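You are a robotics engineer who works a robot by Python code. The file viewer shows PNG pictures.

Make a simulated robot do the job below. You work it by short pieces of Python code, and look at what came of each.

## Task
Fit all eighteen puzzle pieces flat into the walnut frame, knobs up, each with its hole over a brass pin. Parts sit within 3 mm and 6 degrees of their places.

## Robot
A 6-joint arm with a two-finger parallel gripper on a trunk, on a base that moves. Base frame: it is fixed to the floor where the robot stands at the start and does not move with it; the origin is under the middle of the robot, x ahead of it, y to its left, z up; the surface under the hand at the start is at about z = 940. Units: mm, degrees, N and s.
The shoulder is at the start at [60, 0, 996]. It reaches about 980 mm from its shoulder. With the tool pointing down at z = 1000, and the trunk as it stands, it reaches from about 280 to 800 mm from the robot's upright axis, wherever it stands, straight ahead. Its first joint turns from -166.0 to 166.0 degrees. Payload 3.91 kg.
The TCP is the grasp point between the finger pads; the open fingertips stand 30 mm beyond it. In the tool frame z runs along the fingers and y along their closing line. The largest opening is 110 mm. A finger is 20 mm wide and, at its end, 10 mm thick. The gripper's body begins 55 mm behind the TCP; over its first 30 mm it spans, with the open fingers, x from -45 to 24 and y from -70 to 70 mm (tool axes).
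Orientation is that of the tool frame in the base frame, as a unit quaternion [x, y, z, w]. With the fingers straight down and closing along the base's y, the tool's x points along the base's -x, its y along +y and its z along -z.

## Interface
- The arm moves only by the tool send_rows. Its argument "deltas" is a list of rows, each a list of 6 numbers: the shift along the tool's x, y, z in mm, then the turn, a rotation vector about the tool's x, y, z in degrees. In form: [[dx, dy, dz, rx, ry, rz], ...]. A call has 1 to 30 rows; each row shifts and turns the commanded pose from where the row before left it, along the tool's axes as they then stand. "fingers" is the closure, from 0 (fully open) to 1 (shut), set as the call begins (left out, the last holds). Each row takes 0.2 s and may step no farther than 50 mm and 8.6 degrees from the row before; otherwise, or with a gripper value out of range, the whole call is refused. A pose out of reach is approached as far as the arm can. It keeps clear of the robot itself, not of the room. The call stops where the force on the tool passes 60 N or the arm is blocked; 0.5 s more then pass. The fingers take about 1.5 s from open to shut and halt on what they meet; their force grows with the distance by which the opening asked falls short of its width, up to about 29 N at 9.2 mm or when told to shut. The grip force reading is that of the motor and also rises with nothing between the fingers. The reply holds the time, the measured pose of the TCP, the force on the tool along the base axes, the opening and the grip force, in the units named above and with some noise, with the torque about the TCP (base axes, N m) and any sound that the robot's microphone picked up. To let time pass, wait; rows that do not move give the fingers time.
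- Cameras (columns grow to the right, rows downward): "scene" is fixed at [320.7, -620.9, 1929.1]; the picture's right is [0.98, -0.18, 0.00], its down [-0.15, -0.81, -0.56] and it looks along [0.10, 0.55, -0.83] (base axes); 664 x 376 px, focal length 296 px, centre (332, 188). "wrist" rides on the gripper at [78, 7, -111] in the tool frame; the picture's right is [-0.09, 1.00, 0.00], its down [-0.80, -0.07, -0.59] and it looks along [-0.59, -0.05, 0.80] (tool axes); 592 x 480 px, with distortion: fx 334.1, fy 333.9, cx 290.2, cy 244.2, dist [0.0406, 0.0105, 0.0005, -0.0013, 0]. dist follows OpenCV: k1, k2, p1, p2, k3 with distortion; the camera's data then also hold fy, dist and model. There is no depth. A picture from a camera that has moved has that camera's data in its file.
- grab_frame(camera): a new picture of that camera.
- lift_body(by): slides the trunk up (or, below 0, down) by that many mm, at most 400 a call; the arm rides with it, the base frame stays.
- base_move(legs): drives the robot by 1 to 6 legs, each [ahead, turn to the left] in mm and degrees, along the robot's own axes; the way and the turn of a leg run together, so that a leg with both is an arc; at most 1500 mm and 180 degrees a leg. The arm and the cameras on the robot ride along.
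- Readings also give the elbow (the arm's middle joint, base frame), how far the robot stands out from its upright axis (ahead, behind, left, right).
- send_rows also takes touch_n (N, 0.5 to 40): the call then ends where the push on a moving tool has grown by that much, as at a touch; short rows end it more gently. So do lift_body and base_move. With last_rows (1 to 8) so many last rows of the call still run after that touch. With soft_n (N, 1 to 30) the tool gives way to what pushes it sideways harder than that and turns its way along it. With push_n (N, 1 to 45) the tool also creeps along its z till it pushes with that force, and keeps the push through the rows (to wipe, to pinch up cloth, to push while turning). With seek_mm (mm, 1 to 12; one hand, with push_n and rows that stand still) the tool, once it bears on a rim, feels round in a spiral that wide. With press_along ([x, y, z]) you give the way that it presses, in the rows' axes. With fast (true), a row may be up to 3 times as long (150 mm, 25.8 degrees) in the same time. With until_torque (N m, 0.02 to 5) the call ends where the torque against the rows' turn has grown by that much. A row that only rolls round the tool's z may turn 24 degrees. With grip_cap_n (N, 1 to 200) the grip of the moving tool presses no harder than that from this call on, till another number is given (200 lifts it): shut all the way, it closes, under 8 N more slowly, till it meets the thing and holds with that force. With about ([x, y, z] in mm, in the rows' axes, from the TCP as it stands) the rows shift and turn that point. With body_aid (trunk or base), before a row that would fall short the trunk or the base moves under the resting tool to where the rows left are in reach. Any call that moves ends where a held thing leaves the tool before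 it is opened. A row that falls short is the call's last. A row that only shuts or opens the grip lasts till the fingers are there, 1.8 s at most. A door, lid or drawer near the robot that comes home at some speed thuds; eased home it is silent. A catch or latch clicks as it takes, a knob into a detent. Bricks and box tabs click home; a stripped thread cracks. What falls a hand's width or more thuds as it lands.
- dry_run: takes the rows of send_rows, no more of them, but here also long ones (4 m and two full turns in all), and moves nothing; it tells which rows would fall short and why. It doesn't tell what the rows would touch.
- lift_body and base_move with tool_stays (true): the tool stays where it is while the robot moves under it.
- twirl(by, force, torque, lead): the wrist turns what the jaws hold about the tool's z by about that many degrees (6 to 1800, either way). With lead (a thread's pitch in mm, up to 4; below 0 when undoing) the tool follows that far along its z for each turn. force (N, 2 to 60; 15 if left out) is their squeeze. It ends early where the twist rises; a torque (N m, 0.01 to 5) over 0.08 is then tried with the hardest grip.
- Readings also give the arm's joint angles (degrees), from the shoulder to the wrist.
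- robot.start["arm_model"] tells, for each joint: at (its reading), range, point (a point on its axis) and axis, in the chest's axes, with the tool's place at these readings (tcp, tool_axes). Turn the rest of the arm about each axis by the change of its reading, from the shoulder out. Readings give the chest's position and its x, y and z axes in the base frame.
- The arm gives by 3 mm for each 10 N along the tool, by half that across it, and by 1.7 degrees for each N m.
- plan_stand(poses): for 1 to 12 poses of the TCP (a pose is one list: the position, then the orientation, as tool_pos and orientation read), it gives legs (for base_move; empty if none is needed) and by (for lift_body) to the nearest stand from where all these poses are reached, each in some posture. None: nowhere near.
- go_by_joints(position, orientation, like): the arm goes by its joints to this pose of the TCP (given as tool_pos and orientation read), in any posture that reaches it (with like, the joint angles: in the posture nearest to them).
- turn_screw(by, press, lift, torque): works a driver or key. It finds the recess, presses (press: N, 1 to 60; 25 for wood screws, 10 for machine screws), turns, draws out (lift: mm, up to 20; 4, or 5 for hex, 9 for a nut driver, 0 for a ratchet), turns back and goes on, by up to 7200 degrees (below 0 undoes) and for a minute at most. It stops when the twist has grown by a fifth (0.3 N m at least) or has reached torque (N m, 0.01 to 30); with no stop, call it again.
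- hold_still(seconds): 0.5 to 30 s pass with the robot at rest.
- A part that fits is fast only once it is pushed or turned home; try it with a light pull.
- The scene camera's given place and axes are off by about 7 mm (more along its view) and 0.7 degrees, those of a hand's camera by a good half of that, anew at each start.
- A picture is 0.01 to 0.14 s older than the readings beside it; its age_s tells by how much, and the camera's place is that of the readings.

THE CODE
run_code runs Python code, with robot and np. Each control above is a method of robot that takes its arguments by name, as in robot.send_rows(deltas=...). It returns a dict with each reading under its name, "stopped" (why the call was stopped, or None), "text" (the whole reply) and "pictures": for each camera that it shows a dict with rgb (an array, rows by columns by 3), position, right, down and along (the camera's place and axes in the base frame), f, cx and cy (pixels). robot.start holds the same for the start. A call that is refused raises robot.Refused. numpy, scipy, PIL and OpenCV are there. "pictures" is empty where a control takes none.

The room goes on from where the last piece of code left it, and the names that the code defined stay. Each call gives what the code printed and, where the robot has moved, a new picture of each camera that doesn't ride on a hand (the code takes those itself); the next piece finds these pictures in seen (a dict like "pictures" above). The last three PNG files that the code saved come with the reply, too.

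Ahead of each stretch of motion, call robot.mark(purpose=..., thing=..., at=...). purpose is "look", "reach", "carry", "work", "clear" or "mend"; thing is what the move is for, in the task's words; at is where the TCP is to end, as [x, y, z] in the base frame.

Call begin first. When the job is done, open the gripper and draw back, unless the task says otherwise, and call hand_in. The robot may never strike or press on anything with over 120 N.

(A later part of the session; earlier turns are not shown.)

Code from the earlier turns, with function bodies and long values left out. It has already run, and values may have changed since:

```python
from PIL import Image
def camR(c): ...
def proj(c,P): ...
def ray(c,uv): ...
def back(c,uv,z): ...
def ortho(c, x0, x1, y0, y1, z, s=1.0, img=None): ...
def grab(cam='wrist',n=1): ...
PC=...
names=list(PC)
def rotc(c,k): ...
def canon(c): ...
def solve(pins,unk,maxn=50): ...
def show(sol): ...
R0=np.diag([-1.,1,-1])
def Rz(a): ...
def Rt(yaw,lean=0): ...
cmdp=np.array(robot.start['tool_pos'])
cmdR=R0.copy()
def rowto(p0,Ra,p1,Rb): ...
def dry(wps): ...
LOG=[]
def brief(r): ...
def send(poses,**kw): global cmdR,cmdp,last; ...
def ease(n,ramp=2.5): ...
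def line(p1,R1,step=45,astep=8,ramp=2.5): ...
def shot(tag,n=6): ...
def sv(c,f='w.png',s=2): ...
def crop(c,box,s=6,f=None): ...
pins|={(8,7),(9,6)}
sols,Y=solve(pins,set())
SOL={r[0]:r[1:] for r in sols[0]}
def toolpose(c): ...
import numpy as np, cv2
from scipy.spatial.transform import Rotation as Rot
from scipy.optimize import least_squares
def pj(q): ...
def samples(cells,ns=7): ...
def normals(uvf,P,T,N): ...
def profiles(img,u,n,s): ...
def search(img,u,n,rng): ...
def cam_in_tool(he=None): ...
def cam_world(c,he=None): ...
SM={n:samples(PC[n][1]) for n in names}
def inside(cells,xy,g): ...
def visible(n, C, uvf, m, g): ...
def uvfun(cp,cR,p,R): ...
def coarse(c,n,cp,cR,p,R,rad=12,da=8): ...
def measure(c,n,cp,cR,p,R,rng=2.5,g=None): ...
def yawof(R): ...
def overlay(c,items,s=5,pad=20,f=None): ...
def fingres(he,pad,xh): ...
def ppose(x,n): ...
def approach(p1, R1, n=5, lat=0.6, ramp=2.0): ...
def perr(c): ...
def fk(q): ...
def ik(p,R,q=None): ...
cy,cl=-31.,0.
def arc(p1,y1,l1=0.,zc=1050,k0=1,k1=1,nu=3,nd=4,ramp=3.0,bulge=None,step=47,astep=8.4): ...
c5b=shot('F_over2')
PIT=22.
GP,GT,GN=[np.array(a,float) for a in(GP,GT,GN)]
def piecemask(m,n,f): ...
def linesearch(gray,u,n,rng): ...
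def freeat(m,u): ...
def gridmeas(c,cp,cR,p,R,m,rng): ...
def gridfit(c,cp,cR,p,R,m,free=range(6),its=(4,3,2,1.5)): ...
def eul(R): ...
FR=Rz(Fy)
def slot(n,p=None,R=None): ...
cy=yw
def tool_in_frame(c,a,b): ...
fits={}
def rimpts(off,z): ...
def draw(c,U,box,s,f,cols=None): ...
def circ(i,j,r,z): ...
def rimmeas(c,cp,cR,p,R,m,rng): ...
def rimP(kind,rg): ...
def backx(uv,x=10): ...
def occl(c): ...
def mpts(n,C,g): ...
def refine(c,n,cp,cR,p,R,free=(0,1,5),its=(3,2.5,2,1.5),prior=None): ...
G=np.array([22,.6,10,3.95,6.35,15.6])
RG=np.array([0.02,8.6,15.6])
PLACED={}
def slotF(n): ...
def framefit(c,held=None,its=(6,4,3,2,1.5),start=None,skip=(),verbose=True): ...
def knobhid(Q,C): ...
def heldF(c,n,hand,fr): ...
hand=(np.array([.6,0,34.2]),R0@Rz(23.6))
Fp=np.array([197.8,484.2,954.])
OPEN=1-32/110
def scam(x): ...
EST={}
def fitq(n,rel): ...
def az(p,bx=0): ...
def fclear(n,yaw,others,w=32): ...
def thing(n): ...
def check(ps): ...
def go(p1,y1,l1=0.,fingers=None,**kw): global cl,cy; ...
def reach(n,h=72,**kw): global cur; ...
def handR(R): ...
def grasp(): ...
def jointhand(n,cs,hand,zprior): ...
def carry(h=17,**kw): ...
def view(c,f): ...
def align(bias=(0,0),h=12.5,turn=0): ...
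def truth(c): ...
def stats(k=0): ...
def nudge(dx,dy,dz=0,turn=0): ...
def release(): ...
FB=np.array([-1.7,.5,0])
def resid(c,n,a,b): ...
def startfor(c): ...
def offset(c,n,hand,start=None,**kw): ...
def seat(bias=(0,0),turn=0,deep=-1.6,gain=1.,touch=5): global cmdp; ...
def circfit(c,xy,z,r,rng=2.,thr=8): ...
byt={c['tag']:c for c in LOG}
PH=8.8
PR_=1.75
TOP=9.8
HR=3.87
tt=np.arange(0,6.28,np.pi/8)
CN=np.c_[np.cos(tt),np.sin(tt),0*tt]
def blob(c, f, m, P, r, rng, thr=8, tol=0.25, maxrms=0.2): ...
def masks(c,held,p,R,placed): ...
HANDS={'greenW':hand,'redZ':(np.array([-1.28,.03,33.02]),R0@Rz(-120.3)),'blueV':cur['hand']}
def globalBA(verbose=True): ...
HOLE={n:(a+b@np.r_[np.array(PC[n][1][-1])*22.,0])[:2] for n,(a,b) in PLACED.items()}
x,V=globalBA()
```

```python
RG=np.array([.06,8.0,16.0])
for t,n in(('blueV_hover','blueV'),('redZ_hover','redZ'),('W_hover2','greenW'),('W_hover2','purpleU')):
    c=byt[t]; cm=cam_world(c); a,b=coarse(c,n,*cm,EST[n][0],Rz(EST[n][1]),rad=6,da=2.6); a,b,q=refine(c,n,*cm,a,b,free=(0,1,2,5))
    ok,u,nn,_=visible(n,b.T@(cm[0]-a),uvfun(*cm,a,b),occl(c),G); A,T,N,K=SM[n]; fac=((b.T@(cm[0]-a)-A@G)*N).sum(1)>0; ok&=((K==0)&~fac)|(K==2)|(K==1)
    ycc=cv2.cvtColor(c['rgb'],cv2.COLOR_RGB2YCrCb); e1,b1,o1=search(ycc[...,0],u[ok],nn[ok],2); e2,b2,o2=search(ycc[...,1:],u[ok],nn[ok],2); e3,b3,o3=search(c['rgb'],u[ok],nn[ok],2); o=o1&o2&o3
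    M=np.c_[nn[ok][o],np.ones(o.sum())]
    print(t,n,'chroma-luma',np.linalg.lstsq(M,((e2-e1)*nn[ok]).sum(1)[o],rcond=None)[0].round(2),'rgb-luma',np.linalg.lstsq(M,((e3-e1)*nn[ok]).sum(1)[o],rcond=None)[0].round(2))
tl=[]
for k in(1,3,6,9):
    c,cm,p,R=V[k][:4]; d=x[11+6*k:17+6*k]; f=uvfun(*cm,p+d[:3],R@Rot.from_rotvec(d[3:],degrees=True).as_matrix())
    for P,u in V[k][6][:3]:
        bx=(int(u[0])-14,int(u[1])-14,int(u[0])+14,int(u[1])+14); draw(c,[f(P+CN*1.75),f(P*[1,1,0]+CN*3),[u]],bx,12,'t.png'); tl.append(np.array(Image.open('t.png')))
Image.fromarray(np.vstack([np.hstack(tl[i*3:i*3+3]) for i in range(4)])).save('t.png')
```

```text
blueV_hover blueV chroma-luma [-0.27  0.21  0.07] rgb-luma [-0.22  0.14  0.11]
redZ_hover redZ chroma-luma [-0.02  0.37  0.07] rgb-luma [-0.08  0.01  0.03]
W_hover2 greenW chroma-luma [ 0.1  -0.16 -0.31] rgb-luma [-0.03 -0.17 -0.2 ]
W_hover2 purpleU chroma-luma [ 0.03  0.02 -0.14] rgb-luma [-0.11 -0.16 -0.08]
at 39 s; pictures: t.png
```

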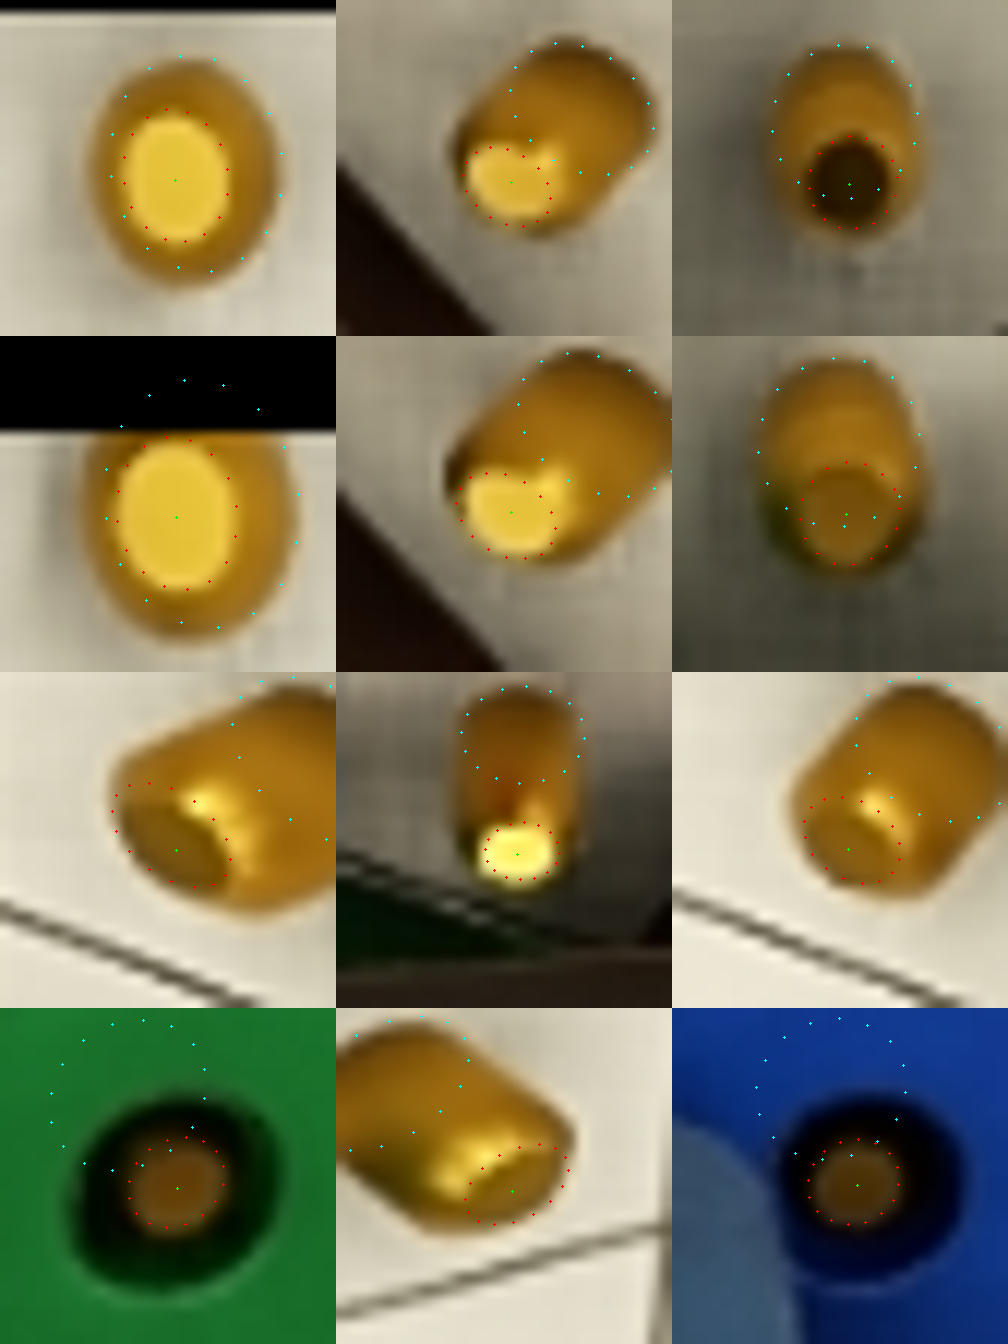

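```python
PH=9.1; TOP=10.
def pinof(n): a,b=slotF(n); return (a+b@np.r_[np.array(PC[n][1][-1])*22.,0])[:2]
def holeof(n): a,b=PLACED[n]; return (a+b@np.r_[np.array(PC[n][1][-1])*22.,0])[:2]
def framefit(c,held=None,its=(5,3.5,2.5,2,1.5),start=None,verbose=True,own=False):
    cp,cR=cam_world(c); p0,Rb=(Fp.copy(),FR.copy()) if start is None else start; x=np.zeros(6)
    piv=Rb.T@(toolpose(c)[0]-p0); piv[2]=0
    def pose(x):
        Q=Rb@Rot.from_rotvec(x[3:],degrees=True).as_matrix(); return p0+Rb@(x[:3]+piv)-Q@piv,Q
    for rng in its:
        p,R=pose(x); mo,m0,m=masks(c,held,p,R,list(PLACED)); f=uvfun(cp,cR,p,R); C=R.T@(cp-p)
        idx,e,nn=gridmeas(c,cp,cR,p,R,m,rng); P=[GP[idx]*PIT]; E=[e]; NN=[nn]; Wt=[np.ones(len(idx))]; cnt=[len(idx),0,0,0]
        for k,idx,e,nn in rimmeas(c,cp,cR,p,R,m,rng): P.append(rimP(k,RG)[idx]);E.append(e);NN.append(nn);Wt.append(np.full(len(idx),.8)); cnt[1]+=len(idx)
        for n in list(PLACED)+([held[0]] if own else []):
            for Q,r_,w,k in[(np.r_[pinof(n),PH],PR_,1.,2)]+([(np.r_[holeof(n),TOP],HR,.5,3)] if n in PLACED else []):
                if ((R@Q+p-cp)@cR.T)[2]<60 or knobhid(Q[None],C)[0]: continue
                u=blob(c,f,m0 if n in PLACED else mo,Q,r_,1.75,10)
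                if u is not None: P.append(np.tile(Q,(16,1)));E.append(np.tile(u,(16,1)));NN.append(CN[:,:2]);Wt.append(np.full(16,w)); cnt[k]+=1
        P,E,NN,Wt=np.vstack(P),np.vstack(E),np.vstack(NN),np.concatenate(Wt)
        s=least_squares(lambda x:np.r_[((uvfun(cp,cR,*pose(x))(P)-E)*NN).sum(1)*Wt,x[:3]*.2,x[3:]*1.5],x,loss='soft_l1',f_scale=.2); x=s.x
    sd=np.sqrt(np.diag(np.linalg.inv(s.jac.T@s.jac)))*.3
    if verbose: print('  frame: d',x.round(2),'n',cnt,'rms',np.std(s.fun).round(2),'sd',sd.round(2))
    return pose(x)
def alongray(hand,dz):
    a,b=hand; D=cam_in_tool()[0]-a; return a+D*dz/(D@b[:,2]),b
def record(n,c,hand):
    p,R=heldF(c,n,hand,c['fr']); h=alongray(hand,10-p[2]); p,R=heldF(c,n,h,c['fr']); PLACED[n]=(p,Rz(yawof(R))); HANDS[n]=h
    print('  placed',n,(p-slotF(n)[0]).round(2),round((yawof(R)-yawof(slotF(n)[1])+180)%360-180,2))
def release():
    n=cur['n']; robot.mark(purpose='clear',thing=thing(n),at=cmdp.round(1).tolist())
    r=send([(cmdp,cmdR)],fingers=OPEN); c=shot(n+'_rel'); record(n,cur['c'],cur['hand']); crop(c,(130,50,450,290),3,'c.png')
_jh=jointhand
def jointhand(*a): return alongray(_jh(*a),.5)
PLACED.clear()
for n,t in(('greenW','W_set'),('redZ','redZ_ndg'),('blueV','blueV_set')):
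    offset(byt[t],n,HANDS[n],own=True); record(n,byt[t],HANDS[n])
reach('yellowP')
```

```text
frame: d [ 0.29  0.77 -0.3  -0.01 -0.3   0.04] n [202, 85, 1, 0] rms 0.17 sd [0.02 0.02 0.03 0.03 0.05 0.01]
  offset from seat (frame axes) [ 0.11 -0.32 -0.22] turn [-0.17  0.41  0.04] | true-cmd [ 1.48 -1.25  0.8 ]
  placed greenW [ 0.2  -0.38 -0.  ] 0.04
  frame: d [-0.29 -0.12 -0.07 -0.03 -0.19 -0.04] n [224, 23, 0, 0] rms 0.11 sd [0.03 0.04 0.08 0.03 0.05 0.02]
  offset from seat (frame axes) [ 0.51 -0.18 -0.3 ] turn [0.16 0.13 0.12] | true-cmd [ 2.14 -0.49  0.57]
  placed redZ [ 0.58 -0.32 -0.  ] 0.12
  frame: d [-0.04 -0.29 -0.78 -0.1   0.42 -0.05] n [87, 19, 2, 0] rms 0.16 sd [0.06 0.04 0.08 0.04 0.05 0.03]
  offset from seat (frame axes) [ 0.33  0.31 -1.06] turn [ 0.27 -0.25 -0.12] | true-cmd [ 1.48 -0.23  1.28]
  placed blueV [-0.17  0.5  -0.  ] -0.12
t 44.4 pos [510.8, -303.8, 1028.1] F [0.5, 0.3, 0.7] T [-0.02, -0.01, 0.01] w 31.7 0.1 q [34.0, 23.1, 0.0, 90.9, 0.1, 66.1, 86.2] stop None []
   err [-2.44  1.02  1.1 ] [ 0.1   0.06 -0.25]
  seen [ 519.26 -306.34  956.24] 33.73 (89, 0.23) fixed z [ 519.01 -306.69  955.  ] (89, 0.31) expected [ 513.2 -304.8  955. ] 36.3 pose err [-0.46 -1.77  1.52] [ 0.1   0.04 -0.29]
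at 44 s; pictures: scene, a.png
```

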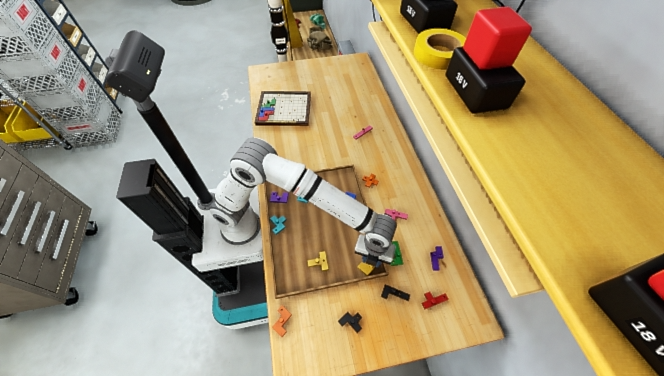

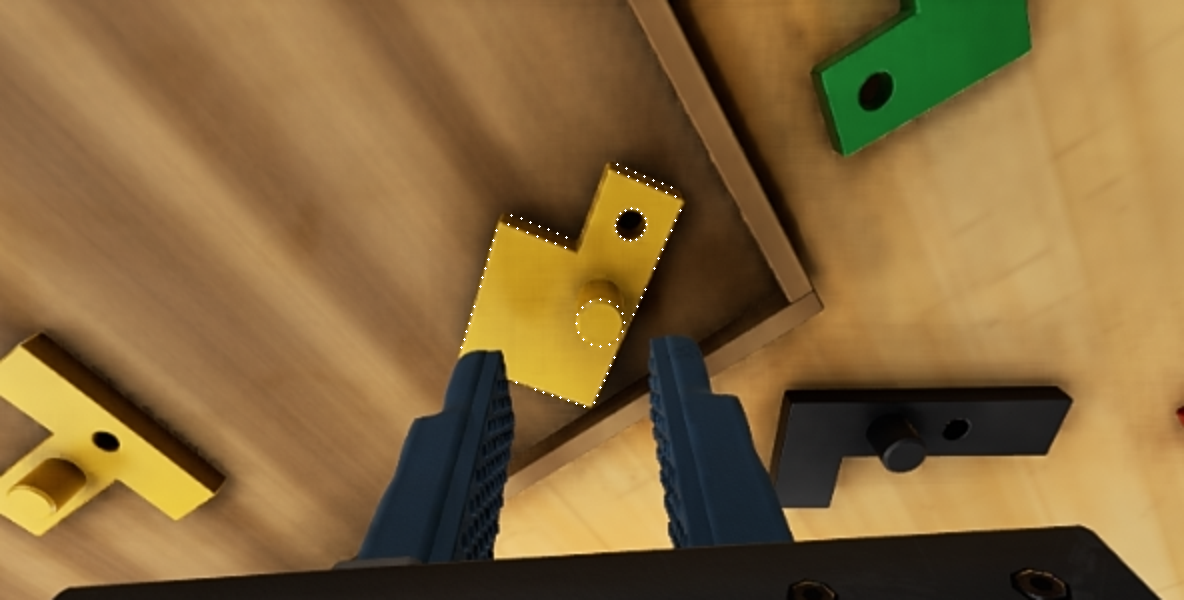

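```python
def grasp():
    n=cur['n']; tp,tR=toolpose(cur['c']); p=cur['p'].copy(); ln=cl
    tg=p-cmdR@[0,0,25]+[0,0,8.0+10*abs(np.sin(np.radians(ln)))]-(tp-cmdp)
    robot.mark(purpose='reach',thing=thing(n),at=tg.round(1).tolist())
    r=send(approach(tg,cmdR,4)); 
    if r['stopped']: raise RuntimeError(r['text'])
    c=shot(n+'_pre'); cm=cam_world(c); a,b=coarse(c,n,*cm,cur['p'],cur['R'],rad=4,da=1.3); a,b,q=refine(c,n,*cm,a,b,free=(0,1,2,5),prior=np.array([0,0,.3,0]))
    tp,tR=toolpose(c); h0=(tR.T@(a-tp),tR.T@b); print('  before grip',h0[0].round(2),q); cur['h0']=h0
    if abs(h0[0][1])>4 or not 1.2<tp[2]-30*np.cos(np.radians(ln))-10*abs(np.sin(np.radians(ln)))-a[2]<7: raise RuntimeError('off')
    shut()
def shut():
    n=cur['n']; h0=cur['h0']; r=send([(cmdp,cmdR)],fingers=1.0)
    if not 10.5<r['grip_width']<13.5: raise RuntimeError('grip')
    c=shot(n+'_grip'); ct=cam_in_tool(); p0=h0[0]*[1,0,1]
    a,b=coarse(c,n,*ct,p0,h0[1],rad=1.4,da=3.9); a,b,q=refine(c,n,*ct,a,b,free=(0,1,2,5),prior=np.array([0,0,1.,0]))
    print('  in hand',a.round(2),eul(Rt(0,cl)@b),q); cur.update(hand=(a,b),cg=c)
OWN={c:n for n in names for c in Y[(n,)+SOL[n]][:5]}
def best(n):
    sp=slotF(n)[0][:2]; rows=[]
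    for (i,j) in Y[(n,)+SOL[n]][:5]:
        for a,b in((1,0),(-1,0),(0,1),(0,-1)):
            o=OWN.get((i+a,j+b))
            if o==n: continue
            for u in(-.5,.5):
                P=np.array([i+a*.5-b*u,j+b*.5+a*u])*22; N=np.array([a,b]); g=.6 if o is None else 1.2 if o in PLACED else 1.45
                if o in PLACED: s0,R_=slotF(o); pa,pb=PLACED[o]; g+=((pa+pb@R_.T@(np.r_[P,10]-s0))[:2]-P)@N
                r_=P-sp; rows.append((g,a,b,(-r_[1]*a+r_[0]*b)*np.pi/180,o is None or o in PLACED))
    M=np.array(rows,float); h=pinof(n)-sp
    from scipy.optimize import minimize
    x=minimize(lambda x:np.log(np.exp(-(M[:,0]-M[:,1:4]@x)/.25).sum()+4*np.exp(-(1.3-np.sqrt(.01+((x[:2]+np.radians(x[2])*np.array([-h[1],h[0]]))**2).sum()))/.25))+1.0*(x@x),np.zeros(3)).x
    g=(M[:,0]-M[:,1:4]@x)[M[:,4]>0]; print('  aim',x.round(2),'least gap',g.min().round(2) if len(g) else None); return x
def seat(bias=None,deep=-1.2,gain=1.,touch=5):
    global cmdp
    n=cur['n']; x=best(n) if bias is None else np.array(bias); d=cur['d']; dl=np.r_[(x[:2]-d[:2])*gain,deep-d[2]]; e0=truth(cur['c'])[0]-cmdp
    r=send(approach(cmdp+FR@dl,Rz((x[2]-cur['rv'][2])*gain*.8)@cmdR,6 if d[2]>14 else 5,lat=max(.1,(d[2]-12)/(d[2]-deep))),touch_n=touch)
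    c=shot(n+'_set')
    if r['stopped']: c['cmdp'][2]=cur['c']['cmdp'][2]+.5*(c['tp'][2]-cur['c']['tp'][2]+toolpose(c)[0][2]-toolpose(cur['c'])[0][2])
    cur['d'],cur['rv']=offset(c,n,cur['hand'],own=not r['stopped']); cur['c']=c; view(c,'b.png')
    if r['stopped']: cmdp=truth(c)[0]-e0; c['cmdp']=cmdp.copy(); print(r['text'])
    cur['ok']=cur['d'][2]<.9 and np.abs(cur['d'][:2]).max()<1.2 and np.abs(r['force'][:2]).max()<3
    return r
grasp(); carry()
```

```text
t 45.6 pos [517.4, -304.8, 988.0] F [0.7, -0.7, -0.8] T [-0.02, 0.06, -0.01] w 31.7 0.1 q [33.6, 25.7, 0.0, 93.2, 0.1, 61.1, 86.6] stop None []
   err [-2.32 -0.23  0.28] [ 0.16 -0.04 -0.16]
  before grip [ 0.17  0.53 32.43] (85, 0.26)
t 46.4 pos [517.6, -304.5, 988.0] F [0.3, 0.5, 0.3] T [-0.04, 0.0, 0.02] w 11.8 28.8 q [33.6, 25.7, 0.0, 93.2, 0.1, 61.0, 86.6] stop None []
   err [-2.12  0.07  0.28] [ 0.    0.   -0.16]
  in hand [-0.24 -0.05 32.28] [ -0.07   0.04 154.06] (79, 0.25)
t 52.2 pos [223.9, 615.4, 1015.3] F [-0.3, -1.0, -0.6] T [0.03, -0.01, -0.02] w 11.8 29.3 q [-75.1, 37.1, 0.0, 69.9, 0.1, 72.9, -28.9] stop None []
   err [0.63 1.77 2.02] [ 0.07  0.09 -0.1 ]
  now in hand [-0.13  0.17 32.28] 153.94 (80, 0.35) | free z [ 0.22  0.18 31.27] (79, 0.23)
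  joint [ 0.23  0.1  31.37] 154.0
  frame: d [ 0.23 -0.36 -1.33 -0.16 -0.2  -0.11] n [116, 55, 2, 2] rms 0.17 sd [0.02 0.04 0.12 0.05 0.06 0.02]
  offset from seat (frame axes) [-0.05 -0.17 19.74] turn [ 0.27  0.28 -0.18] | true-cmd [ 1.72 -0.31  1.83]
at 52 s; pictures: scene, b.png
```

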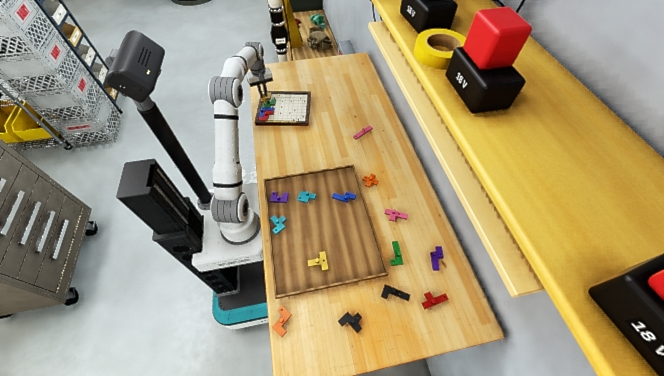

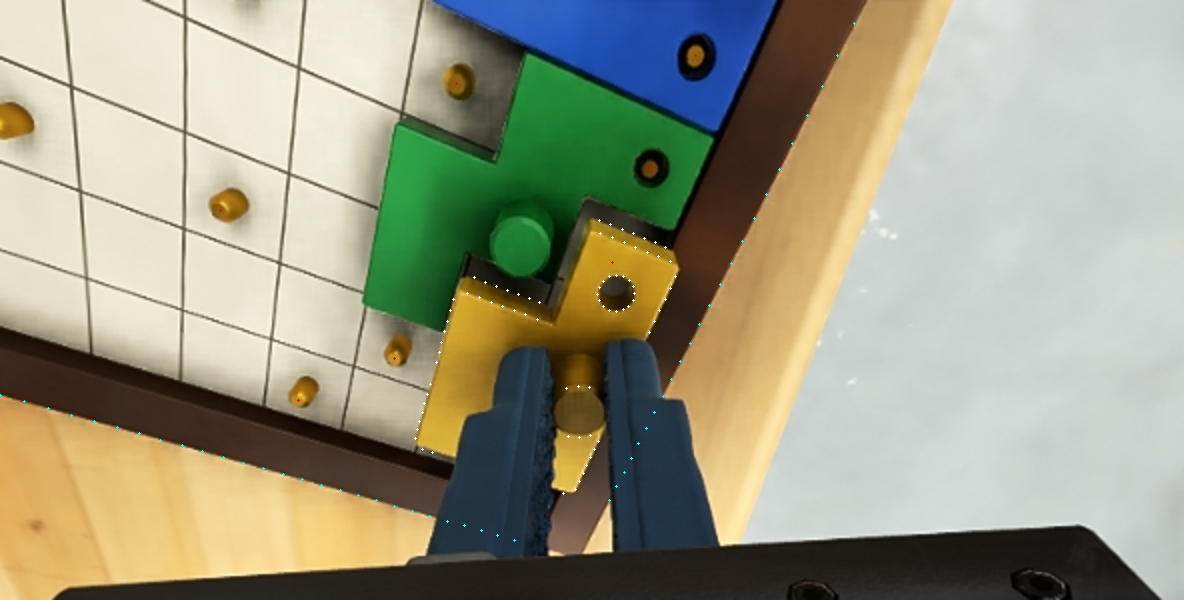

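```python
r=seat(); print(cur['ok'])
```

```text
aim [ 0.29 -0.01 -0.09] least gap 0.84
t 54.2 pos [224.8, 615.6, 996.2] F [0.4, 0.6, 0.9] T [0.04, 0.02, -0.03] w 11.8 28.8 q [-75.1, 37.8, 0.0, 71.6, 0.1, 70.5, -28.9] stop stopped in row 6: the force on the tool changed by as much as was asked; the commanded pose now lies on the row's line, as far along as the tool got []
   err [1.17 1.88 3.86] [ 0.07  0.09 -0.18]
  frame: d [ 0.33 -0.3  -1.45  0.02 -0.22 -0.09] n [108, 53, 2, 2] rms 0.19 sd [0.02 0.04 0.1  0.05 0.06 0.02]
  offset from seat (frame axes) [0.15 0.12 0.57] turn [ 0.29  0.25 -0.21] | true-cmd [ 1.6  -0.16  1.95]
clock: 54.2
tool_pos: [224.8, 615.6, 996.2]
orientation: [0.788, -0.616, -0.001, 0.0]
force: [0.4, 0.6, 0.9]
ft_torque: [0.04, 0.02, -0.03]
grip_width: 11.8
finger_force: 28.8
joint angles: [-75.1, 37.8, 0.0, 71.6, 0.1, 70.5, -28.9]
elbow: [127.3, 264.8, 1288.6]
joints allow a turn about the tool's z of: [200.0, -140.0]
trunk travel left (down, up): [-421.0, 189.0]
robot x, y, heading: [-0.2, 2.2, 0.0]
stands out: [284.0, 260.0, 663.0, 263.0]
chest position: [0.4, 1.3, 994.9]
chest axes: [[1.0, 0.0, 0.0], [0.0, 1.0, -0.0001], [0.0, 0.0001, 1.0]]
stopped in row 6: the force on the tool changed by as much as was asked; the commanded pose now lies on the row's line, as far along as the tool got
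True
at 54 s; pictures: scene, b.png
```

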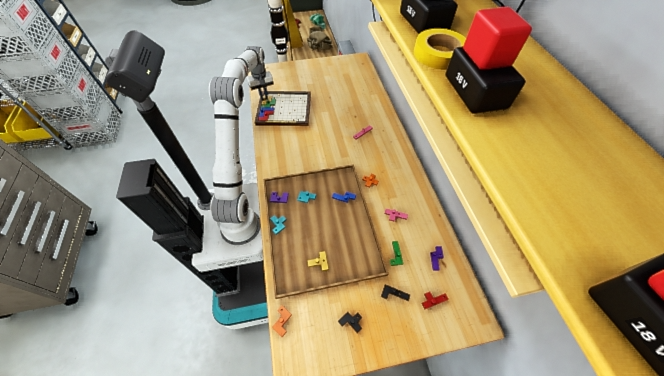

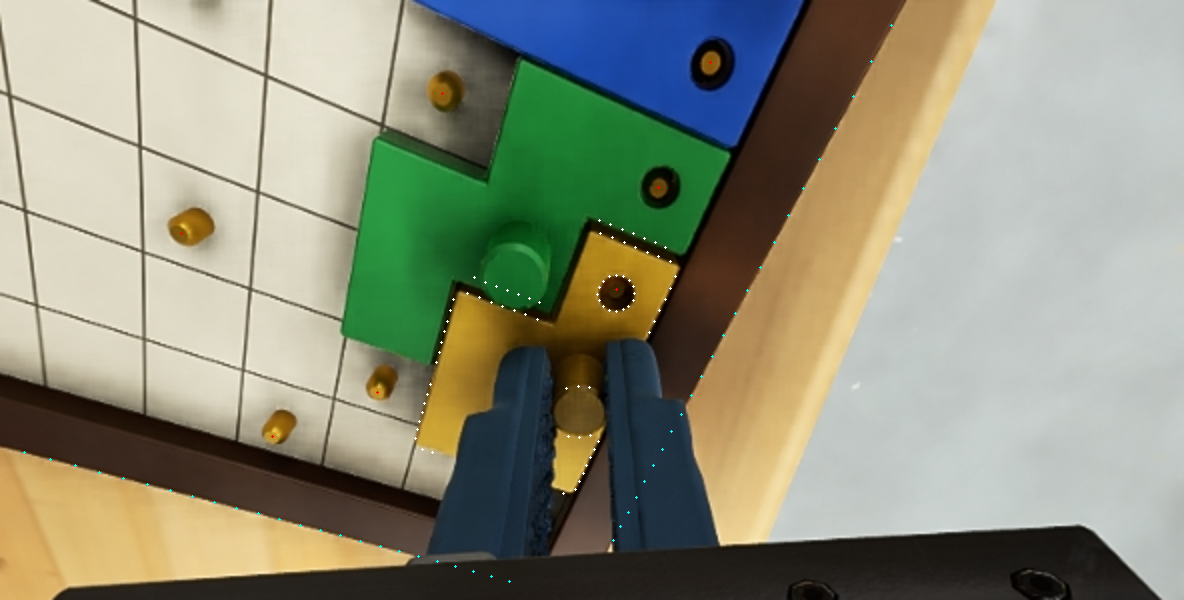

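```python
def jointhand(*a): return alongray(_jh(*a),.25)
def grasp():
    n=cur['n']; tp,tR=toolpose(cur['c']); p=cur['p'].copy(); ln=cl
    tg=p-cmdR@[0,0,25]+[0,0,8.8+10*abs(np.sin(np.radians(ln)))]-(tp-cmdp)
    robot.mark(purpose='reach',thing=thing(n),at=tg.round(1).tolist())
    r=send(approach(tg,cmdR,4)); 
    if r['stopped']: raise RuntimeError(r['text'])
    c=shot(n+'_pre'); cm=cam_world(c); a,b=coarse(c,n,*cm,cur['p'],cur['R'],rad=4,da=1.3); a,b,q=refine(c,n,*cm,a,b,free=(0,1,2,5),prior=np.array([0,0,.3,0]))
    tp,tR=toolpose(c); h0=(tR.T@(a-tp),tR.T@b); print('  before grip',h0[0].round(2),q); cur['h0']=h0
    if abs(h0[0][1])>4 or not 1.2<tp[2]-30*np.cos(np.radians(ln))-10*abs(np.sin(np.radians(ln)))-a[2]<7: raise RuntimeError('off')
    shut()
release()
for n in('purpleN','redY','blackL','greenL'): EST[n]=(EST[n][0]+[3,0,0],EST[n][1])
reach('purpleN',h=68,nd=6)
```

```text
t 55.0 pos [224.9, 615.7, 995.8] F [0.0, 0.6, -0.4] T [-0.01, 0.01, 0.02] w 31.6 0.0 q [-75.1, 37.8, 0.0, 71.6, 0.1, 70.5, -28.9] stop None []
   err [1.39 1.84 1.69] [ 0.07  0.09 -0.18]
  placed yellowP [0.06 0.39 0.  ] -0.21
t 60.9 pos [735.5, -307.2, 1017.4] F [0.2, 0.5, -0.9] T [-0.01, -0.01, -0.01] w 31.6 0.1 q [28.1, 52.3, 0.0, 42.8, 13.8, 76.7, -60.2] stop None []
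   err [-0.52  1.13  0.37] [-0.03  0.17 -0.15]
  seen [ 747.13 -305.96  948.45] -13.28 (123, 0.2) fixed z [ 746.02 -306.51  950.  ] (118, 0.26) expected [ 742.  -304.9  950. ] -17.7 pose err [-0.46 -0.39  0.5 ] [-0.03  0.06 -0.3 ]
at 61 s; pictures: scene, c.png, a.png
```

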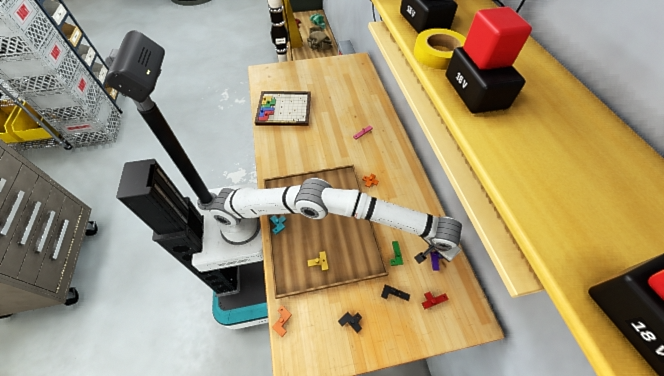

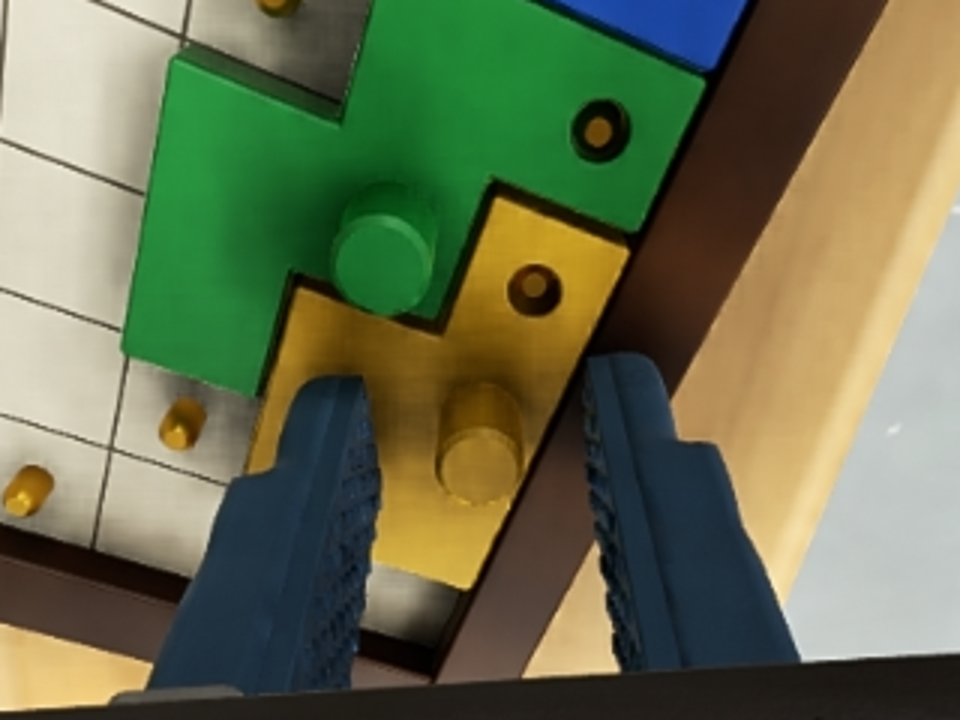

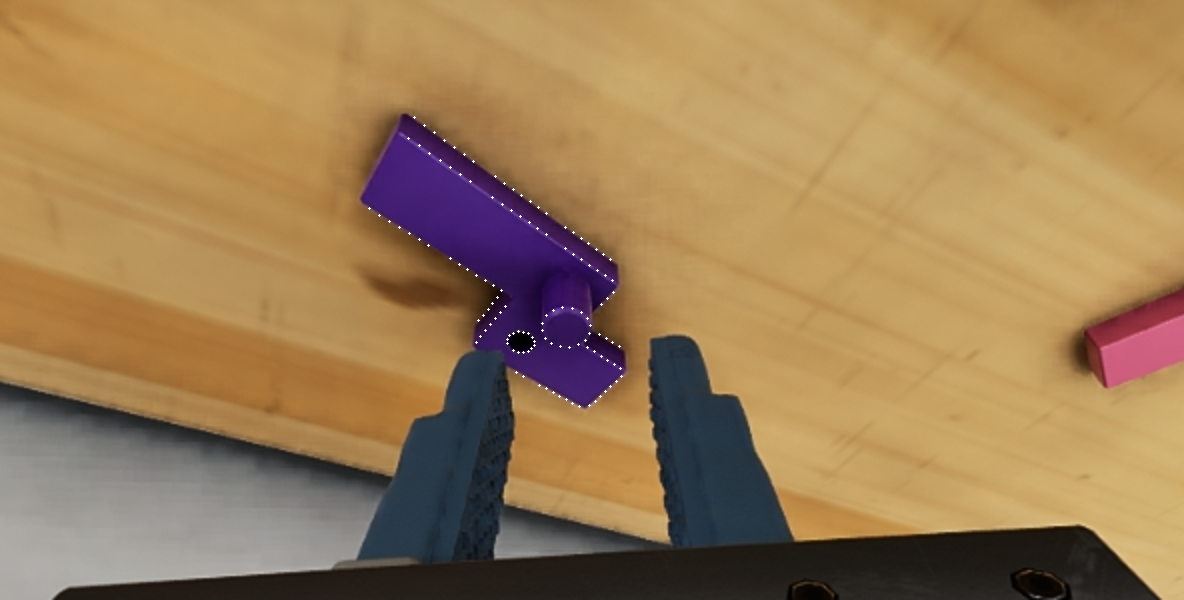

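```python
cur['p'][2]-=.6
grasp(); carry(nu=6,h=15)
```

```text
t 62.2 pos [743.1, -308.5, 983.7] F [-0.9, 0.6, 0.3] T [-0.05, -0.02, 0.01] w 31.6 0.1 q [28.0, 53.9, 0.0, 45.0, 14.0, 73.0, -60.9] stop None []
   err [1.48 0.51 0.76] [-0.03  0.17 -0.15]
  before grip [ 3.23  0.4  35.81] (100, 0.16)
t 63.2 pos [741.5, -308.1, 983.1] F [-0.2, -0.5, 0.1] T [-0.01, -0.03, 0.02] w 11.8 29.4 q [28.0, 53.7, 0.0, 45.3, 14.0, 72.8, -61.0] stop None []
   err [-0.12  0.91  0.16] [-0.03  0.17 -0.15]
  in hand [ 2.55 -0.16 35.81] [  0.06  -0.09 -42.97] (63, 0.13)
t 69.7 pos [271.6, 655.1, 1016.8] F [-0.1, 0.5, -1.3] T [-0.01, -0.02, -0.05] w 11.8 29.5 q [-75.5, 56.8, 0.0, 34.3, -11.7, 100.1, 133.5] stop None []
   err [-0.07  0.78  2.68] [-0.02 -0.1   0.08]
  now in hand [ 2.57 -0.11 35.8 ] -42.83 (67, 0.17) | free z [ 2.74 -0.08 35.44] (67, 0.16)
  joint [ 2.76 -0.11 35.39] -42.89
  frame: d [ 0.24  2.19 -1.61  0.14  0.12 -0.09] n [77, 71, 2, 3] rms 0.16 sd [0.05 0.07 0.12 0.06 0.05 0.03]
  offset from seat (frame axes) [-0.34 -1.9  17.51] turn [-0.31 -0.4   0.11] | true-cmd [ 0.92 -2.41  2.12]
at 70 s; pictures: scene, b.png
```

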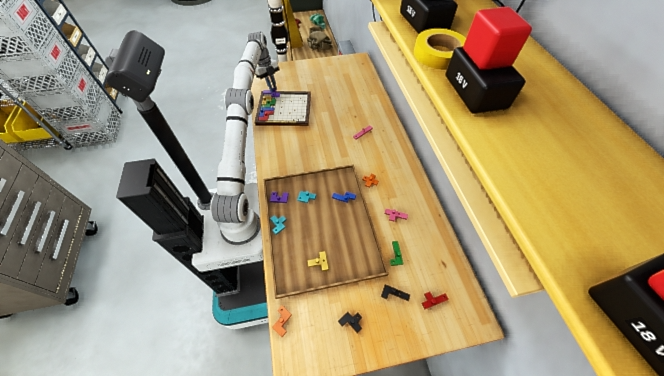

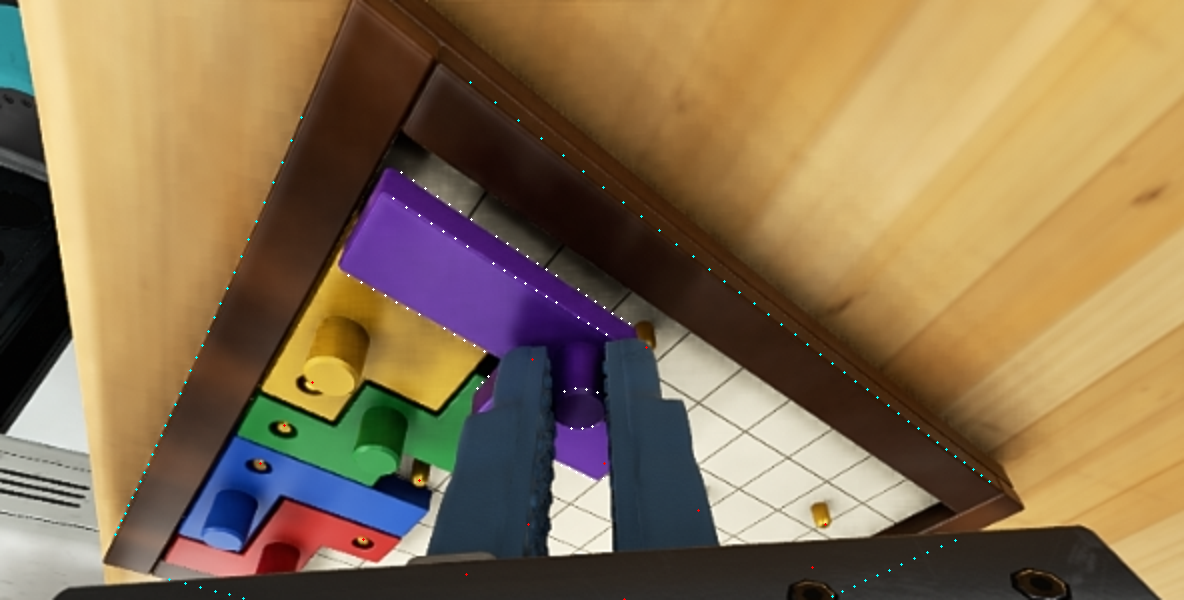

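```python
def align(h=12.8):
    n=cur['n']; x=best(n); r=send(approach(cmdp+FR@(np.r_[x[:2],h]-cur['d']),Rz((x[2]-cur['rv'][2])*.8)@cmdR,3))
    c=shot(n+'_low'); cur['d'],cur['rv']=offset(c,n,cur['hand']); cur['c']=c; return np.abs(cur['d'][:2]-x[:2]).max()
if align()<.9: r=seat(gain=.6); print(cur['ok'])
```

```text
aim [ 0.15 -0.14 -0.04] least gap 0.66
t 70.5 pos [273.8, 656.4, 1011.7] F [-0.6, 0.1, -0.3] T [0.01, 0.01, 0.01] w 11.8 28.9 q [-75.4, 57.7, 0.0, 33.3, -11.7, 100.2, 133.3] stop None []
   err [1.29 0.46 2.29] [-0.16 -0.15  0.1 ]
  frame: d [-0.4   1.1  -1.25  0.12  0.16 -0.09] n [63, 61, 2, 2] rms 0.12 sd [0.05 0.07 0.12 0.06 0.05 0.03]
  offset from seat (frame axes) [ 0.77  0.87 12.44] turn [-0.37 -0.4   0.14] | true-cmd [ 1.74 -1.51  1.75]
at 70 s; pictures: scene
```

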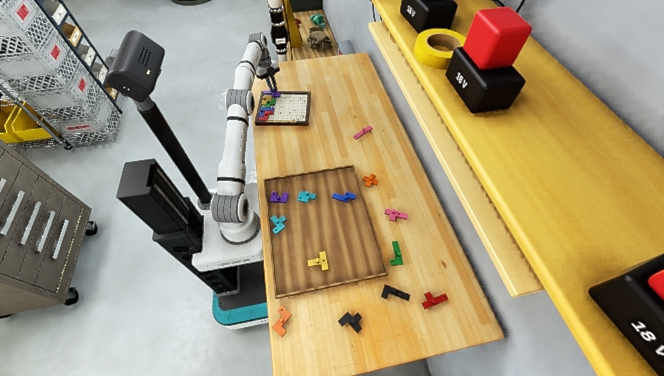

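```python
stats()
print([ (c['tag'],ik(c['cmdp'],c['cmdR'])[0].round(2).tolist()) for c in LOG[-2:]])
```

```text
F_over2       true-cmd [ 0.85 -0.12  0.28] rd-cmd [-2.1  0.9  1.1] dq [ 0.08 -0.02 -0.02 -0.   -0.05 -0.01] step [0. 0. 0. 0. 0. 0.]
W_over        true-cmd [ 1.86 -1.04 -0.03] rd-cmd [0.8 0.6 0.4] dq [ 0.32  0.03 -0.04  0.41  0.18 -0.26] step [ -6.14  11.17  -5.6   -0.    -5.56 -46.14]
W_low         true-cmd [ 1.64 -0.97  0.42] rd-cmd [-0.7  0.5  0.7] dq [ 0.31  0.01 -0.08  0.42  0.24 -0.28] step [-0.19  0.49  0.29  0.   -0.78 -0.25]
W_set         true-cmd [ 1.48 -1.25  0.8 ] rd-cmd [ 0.2  0.6 -0.4] dq [ 0.3  -0.04 -0.06  0.42  0.31 -0.29] step [ 0.01  0.51  1.13  0.   -1.64 -0.01]
W_rel         true-cmd [ 1.51 -1.12  0.52] rd-cmd [ 0.2  0.8 -0.7] dq [ 0.29 -0.02 -0.05  0.41  0.25 -0.28] step [0. 0. 0. 0. 0. 0.]
redZ_over     true-cmd [1.71 0.01 0.93] rd-cmd [0.6 0.8 2.4] dq [ 0.22 -0.01 -0.14  0.12  0.08 -0.42] step [-11.87  20.59 -33.18   0.    12.58  43.52]
redZ_low      true-cmd [ 1.98 -0.52 -0.43] rd-cmd [ 0.7  1.5 -0.3] dq [ 0.26  0.01  0.05  0.09 -0.11 -0.02] step [-0.01  0.16  0.68  0.   -0.84  0.09]
redZ_set      true-cmd [1.51 0.12 0.27] rd-cmd [ 1.1  1.7 -0.3] dq [ 0.18  0.04 -0.11  0.08  0.03 -0.03] step [-0.05  0.73  0.9   0.   -1.63 -0.38]
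redZ_ndg      true-cmd [ 2.14 -0.49  0.57] rd-cmd [1.6 1.2 0.3] dq [ 0.29 -0.07  0.02  0.17 -0.09 -0.23] step [ 0.03 -0.03  0.12  0.   -0.08 -0.03]
blueV_over    true-cmd [ 1.53 -0.67  0.74] rd-cmd [-0.4  2.1  1.2] dq [ 0.1  -0.14  0.1  -0.21 -0.1  -0.02] step [-44.99  -0.33  -4.92  -0.01   5.24 197.14]
blueV_set     true-cmd [ 1.48 -0.23  1.28] rd-cmd [0.6 1.5 1.6] dq [ 0.   -0.12 -0.02 -0.46 -0.01  0.33] step [ 0.05  1.01  1.63 -0.   -2.64 -0.12]
yellowP_over  true-cmd [ 1.72 -0.31  1.83] rd-cmd [0.6 1.8 2. ] dq [ 0.23 -0.16 -0.    0.23 -0.05 -0.18] step [-108.74   10.7   -22.07    0.01   11.38 -115.34]
yellowP_set   true-cmd [ 1.72 -0.31  1.83] rd-cmd [1.3 1.7 2.1] dq [ 0.22 -0.19  0.04  0.2  -0.1  -0.06] step [ 0.02  0.74  1.73  0.   -2.47 -0.09]
purpleN_over  true-cmd [ 0.92 -2.41  2.12] rd-cmd [-0.1  0.8  2.7] dq [ 0.02 -0.45  0.62 -0.36  0.02 -0.05] step [-103.6     2.29   -9.25  -25.71   26.21  194.94]
purpleN_low   true-cmd [ 1.74 -1.51  1.75] rd-cmd [1.3 0.5 2.3] dq [ 0.06 -0.05 -0.1  -0.41  0.36 -0.31] step [ 0.04  0.54 -0.32  0.02 -0.19  0.12]
[('purpleN_over', [-75.45, 56.31, 35.56, -11.53, 99.27, 133.61]), ('purpleN_low', [-75.41, 56.85, 35.24, -11.51, 99.07, 133.73])]
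at 70 s; pictures: none, as the robot has not moved
```

```python
r=seat(gain=.6); print(cur['ok'])
```

```text
aim [ 0.15 -0.14 -0.04] least gap 0.66
t 71.9 pos [271.7, 655.1, 998.5] F [0.8, -1.1, -0.1] T [-0.02, -0.04, 0.01] w 11.8 29.3 q [-75.5, 57.1, 0.0, 36.6, -11.6, 97.6, 134.0] stop None []
   err [-0.32 -0.31  2.73] [-0.16 -0.15  0.18]
  frame: d [ 0.11  1.69 -1.8   0.18  0.27 -0.14] n [43, 55, 2, 2] rms 0.19 sd [0.05 0.08 0.16 0.09 0.07 0.04]
  offset from seat (frame axes) [-0.17 -0.28 -0.66] turn [-0.33 -0.39  0.13] | true-cmd [ 1.08 -1.95  2.3 ]
True
at 72 s; pictures: scene, b.png
```

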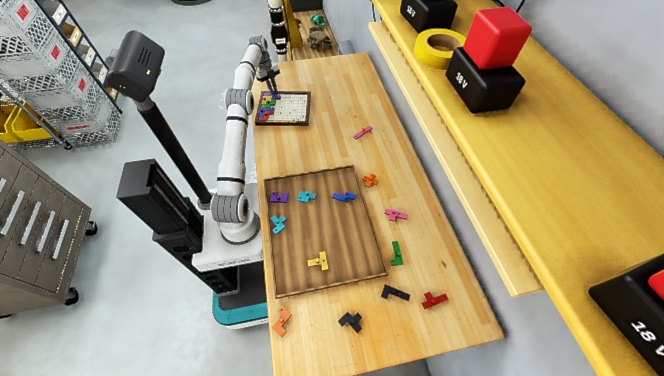

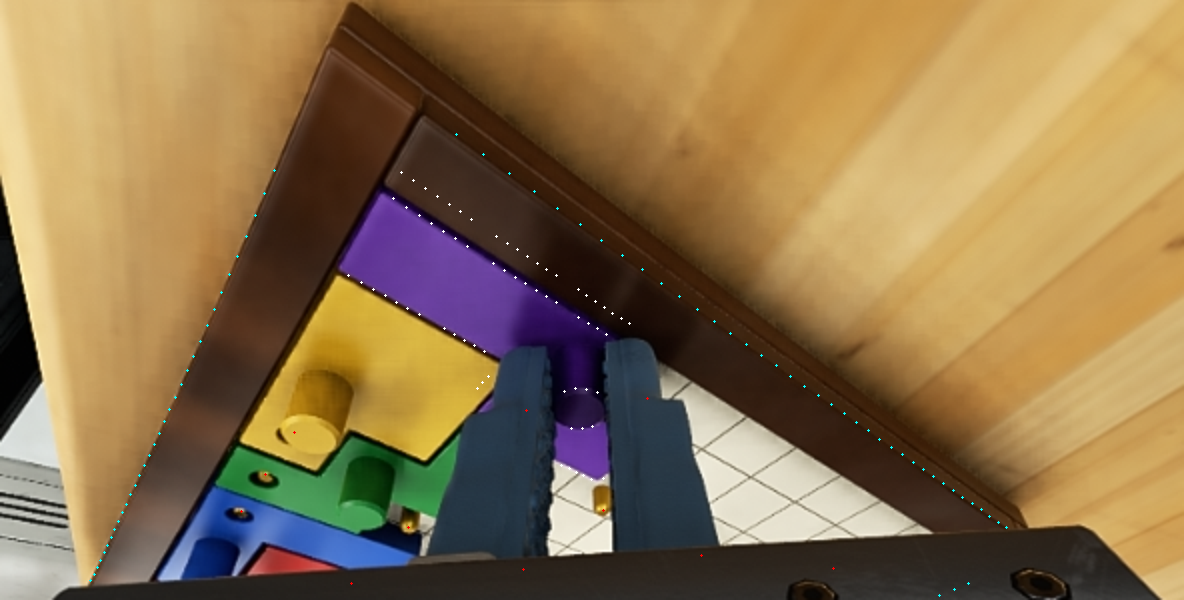

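```python
FB=np.array([-1.6,.7,-1.3])
release(); reach('redY',h=68,nd=5)
```

```text
t 72.7 pos [271.8, 655.3, 998.1] F [-0.9, -1.2, 0.3] T [0.03, 0.0, -0.02] w 31.7 0.0 q [-75.5, 57.3, 0.0, 36.3, -11.5, 97.8, 134.4] stop None []
   err [-0.22 -0.11  2.33] [-0.16 -0.06 -0.35]
  placed purpleN [-0.53  0.17 -0.01] 0.13
Traceback (most recent call last):
  File "code23", line 38, in reach
    go(tg+[0,0,h-33.5],yp,ln,**{'zc':1045,**kw}); c=shot(n+'_hover'); cm=cam_world(c)
    ~~^^^^^^^^^^^^^^^^^^^^^^^^^^^^^^^^^^^^^^^^^^
  File "code23", line 32, in go
    check(ps); r=send(ps,**ex); cy,cl=y1,l1
    ~~~~~^^^^
  File "code23", line 25, in check
    t=dry(ps)
  File "code5", line 12, in dry
    return robot.dry_run(deltas=rows)['text']
           ~~~~~~~~~~~~~^^^^^^^^^^^^^
Refused: the rows must be a list of 1 to 30 entries
at 73 s; pictures: scene, c.png
```

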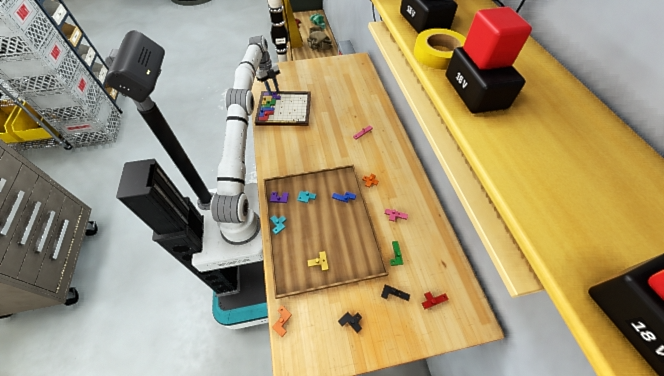

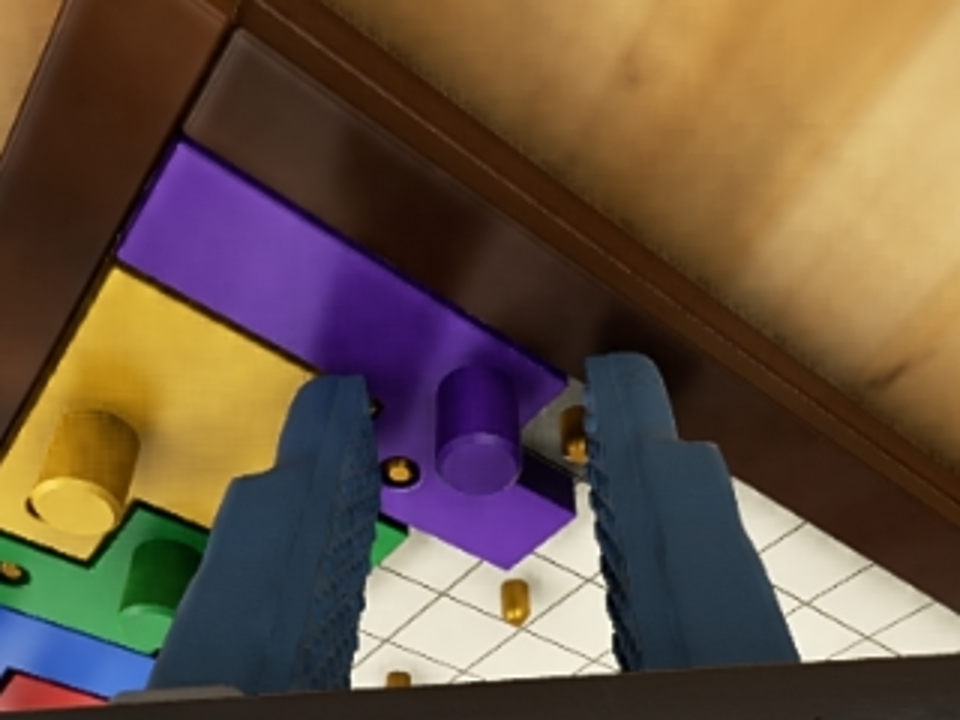

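```python
PLACED['purpleN']=(slotF('purpleN')[0]+[-.3,0,0],PLACED['purpleN'][1])
def go(p1,y1,l1=0.,fingers=None,**kw):
    global cy,cl
    ps=arc(p1,y1,l1,**kw); ex={}
    if len(ps)>30: ps=arc(p1,y1,l1,step=49.7,astep=8.55,**kw)
    if len(ps)>30: ps=arc(p1,y1,l1,step=52,astep=11,**kw); ex['fast']=True
    if fingers is not None: ex['fingers']=fingers
    check(ps); r=send(ps,**ex); cy,cl=y1,l1
    if r['stopped']: raise RuntimeError(r['text'])
reach('redY',h=68,nd=5)
```

```text
t 78.9 pos [672.6, -449.1, 1017.5] F [0.5, -0.2, -0.7] T [-0.01, 0.03, -0.02] w 31.7 0.1 q [33.9, 53.6, 0.0, 40.3, -9.0, 74.1, 37.5] stop None []
   err [-0.85 -1.32  0.35] [-0.03  0.05  0.37]
  seen [ 680.9  -453.87  948.8 ] 8.93 (129, 0.24) fixed z [ 680.43 -453.2   950.  ] (129, 0.33) expected [ 675.7 -453.9  950. ] 9.3 pose err [-0.03 -0.31  0.08] [ 0.07 -0.03  0.14]
at 79 s; pictures: scene, a.png
```

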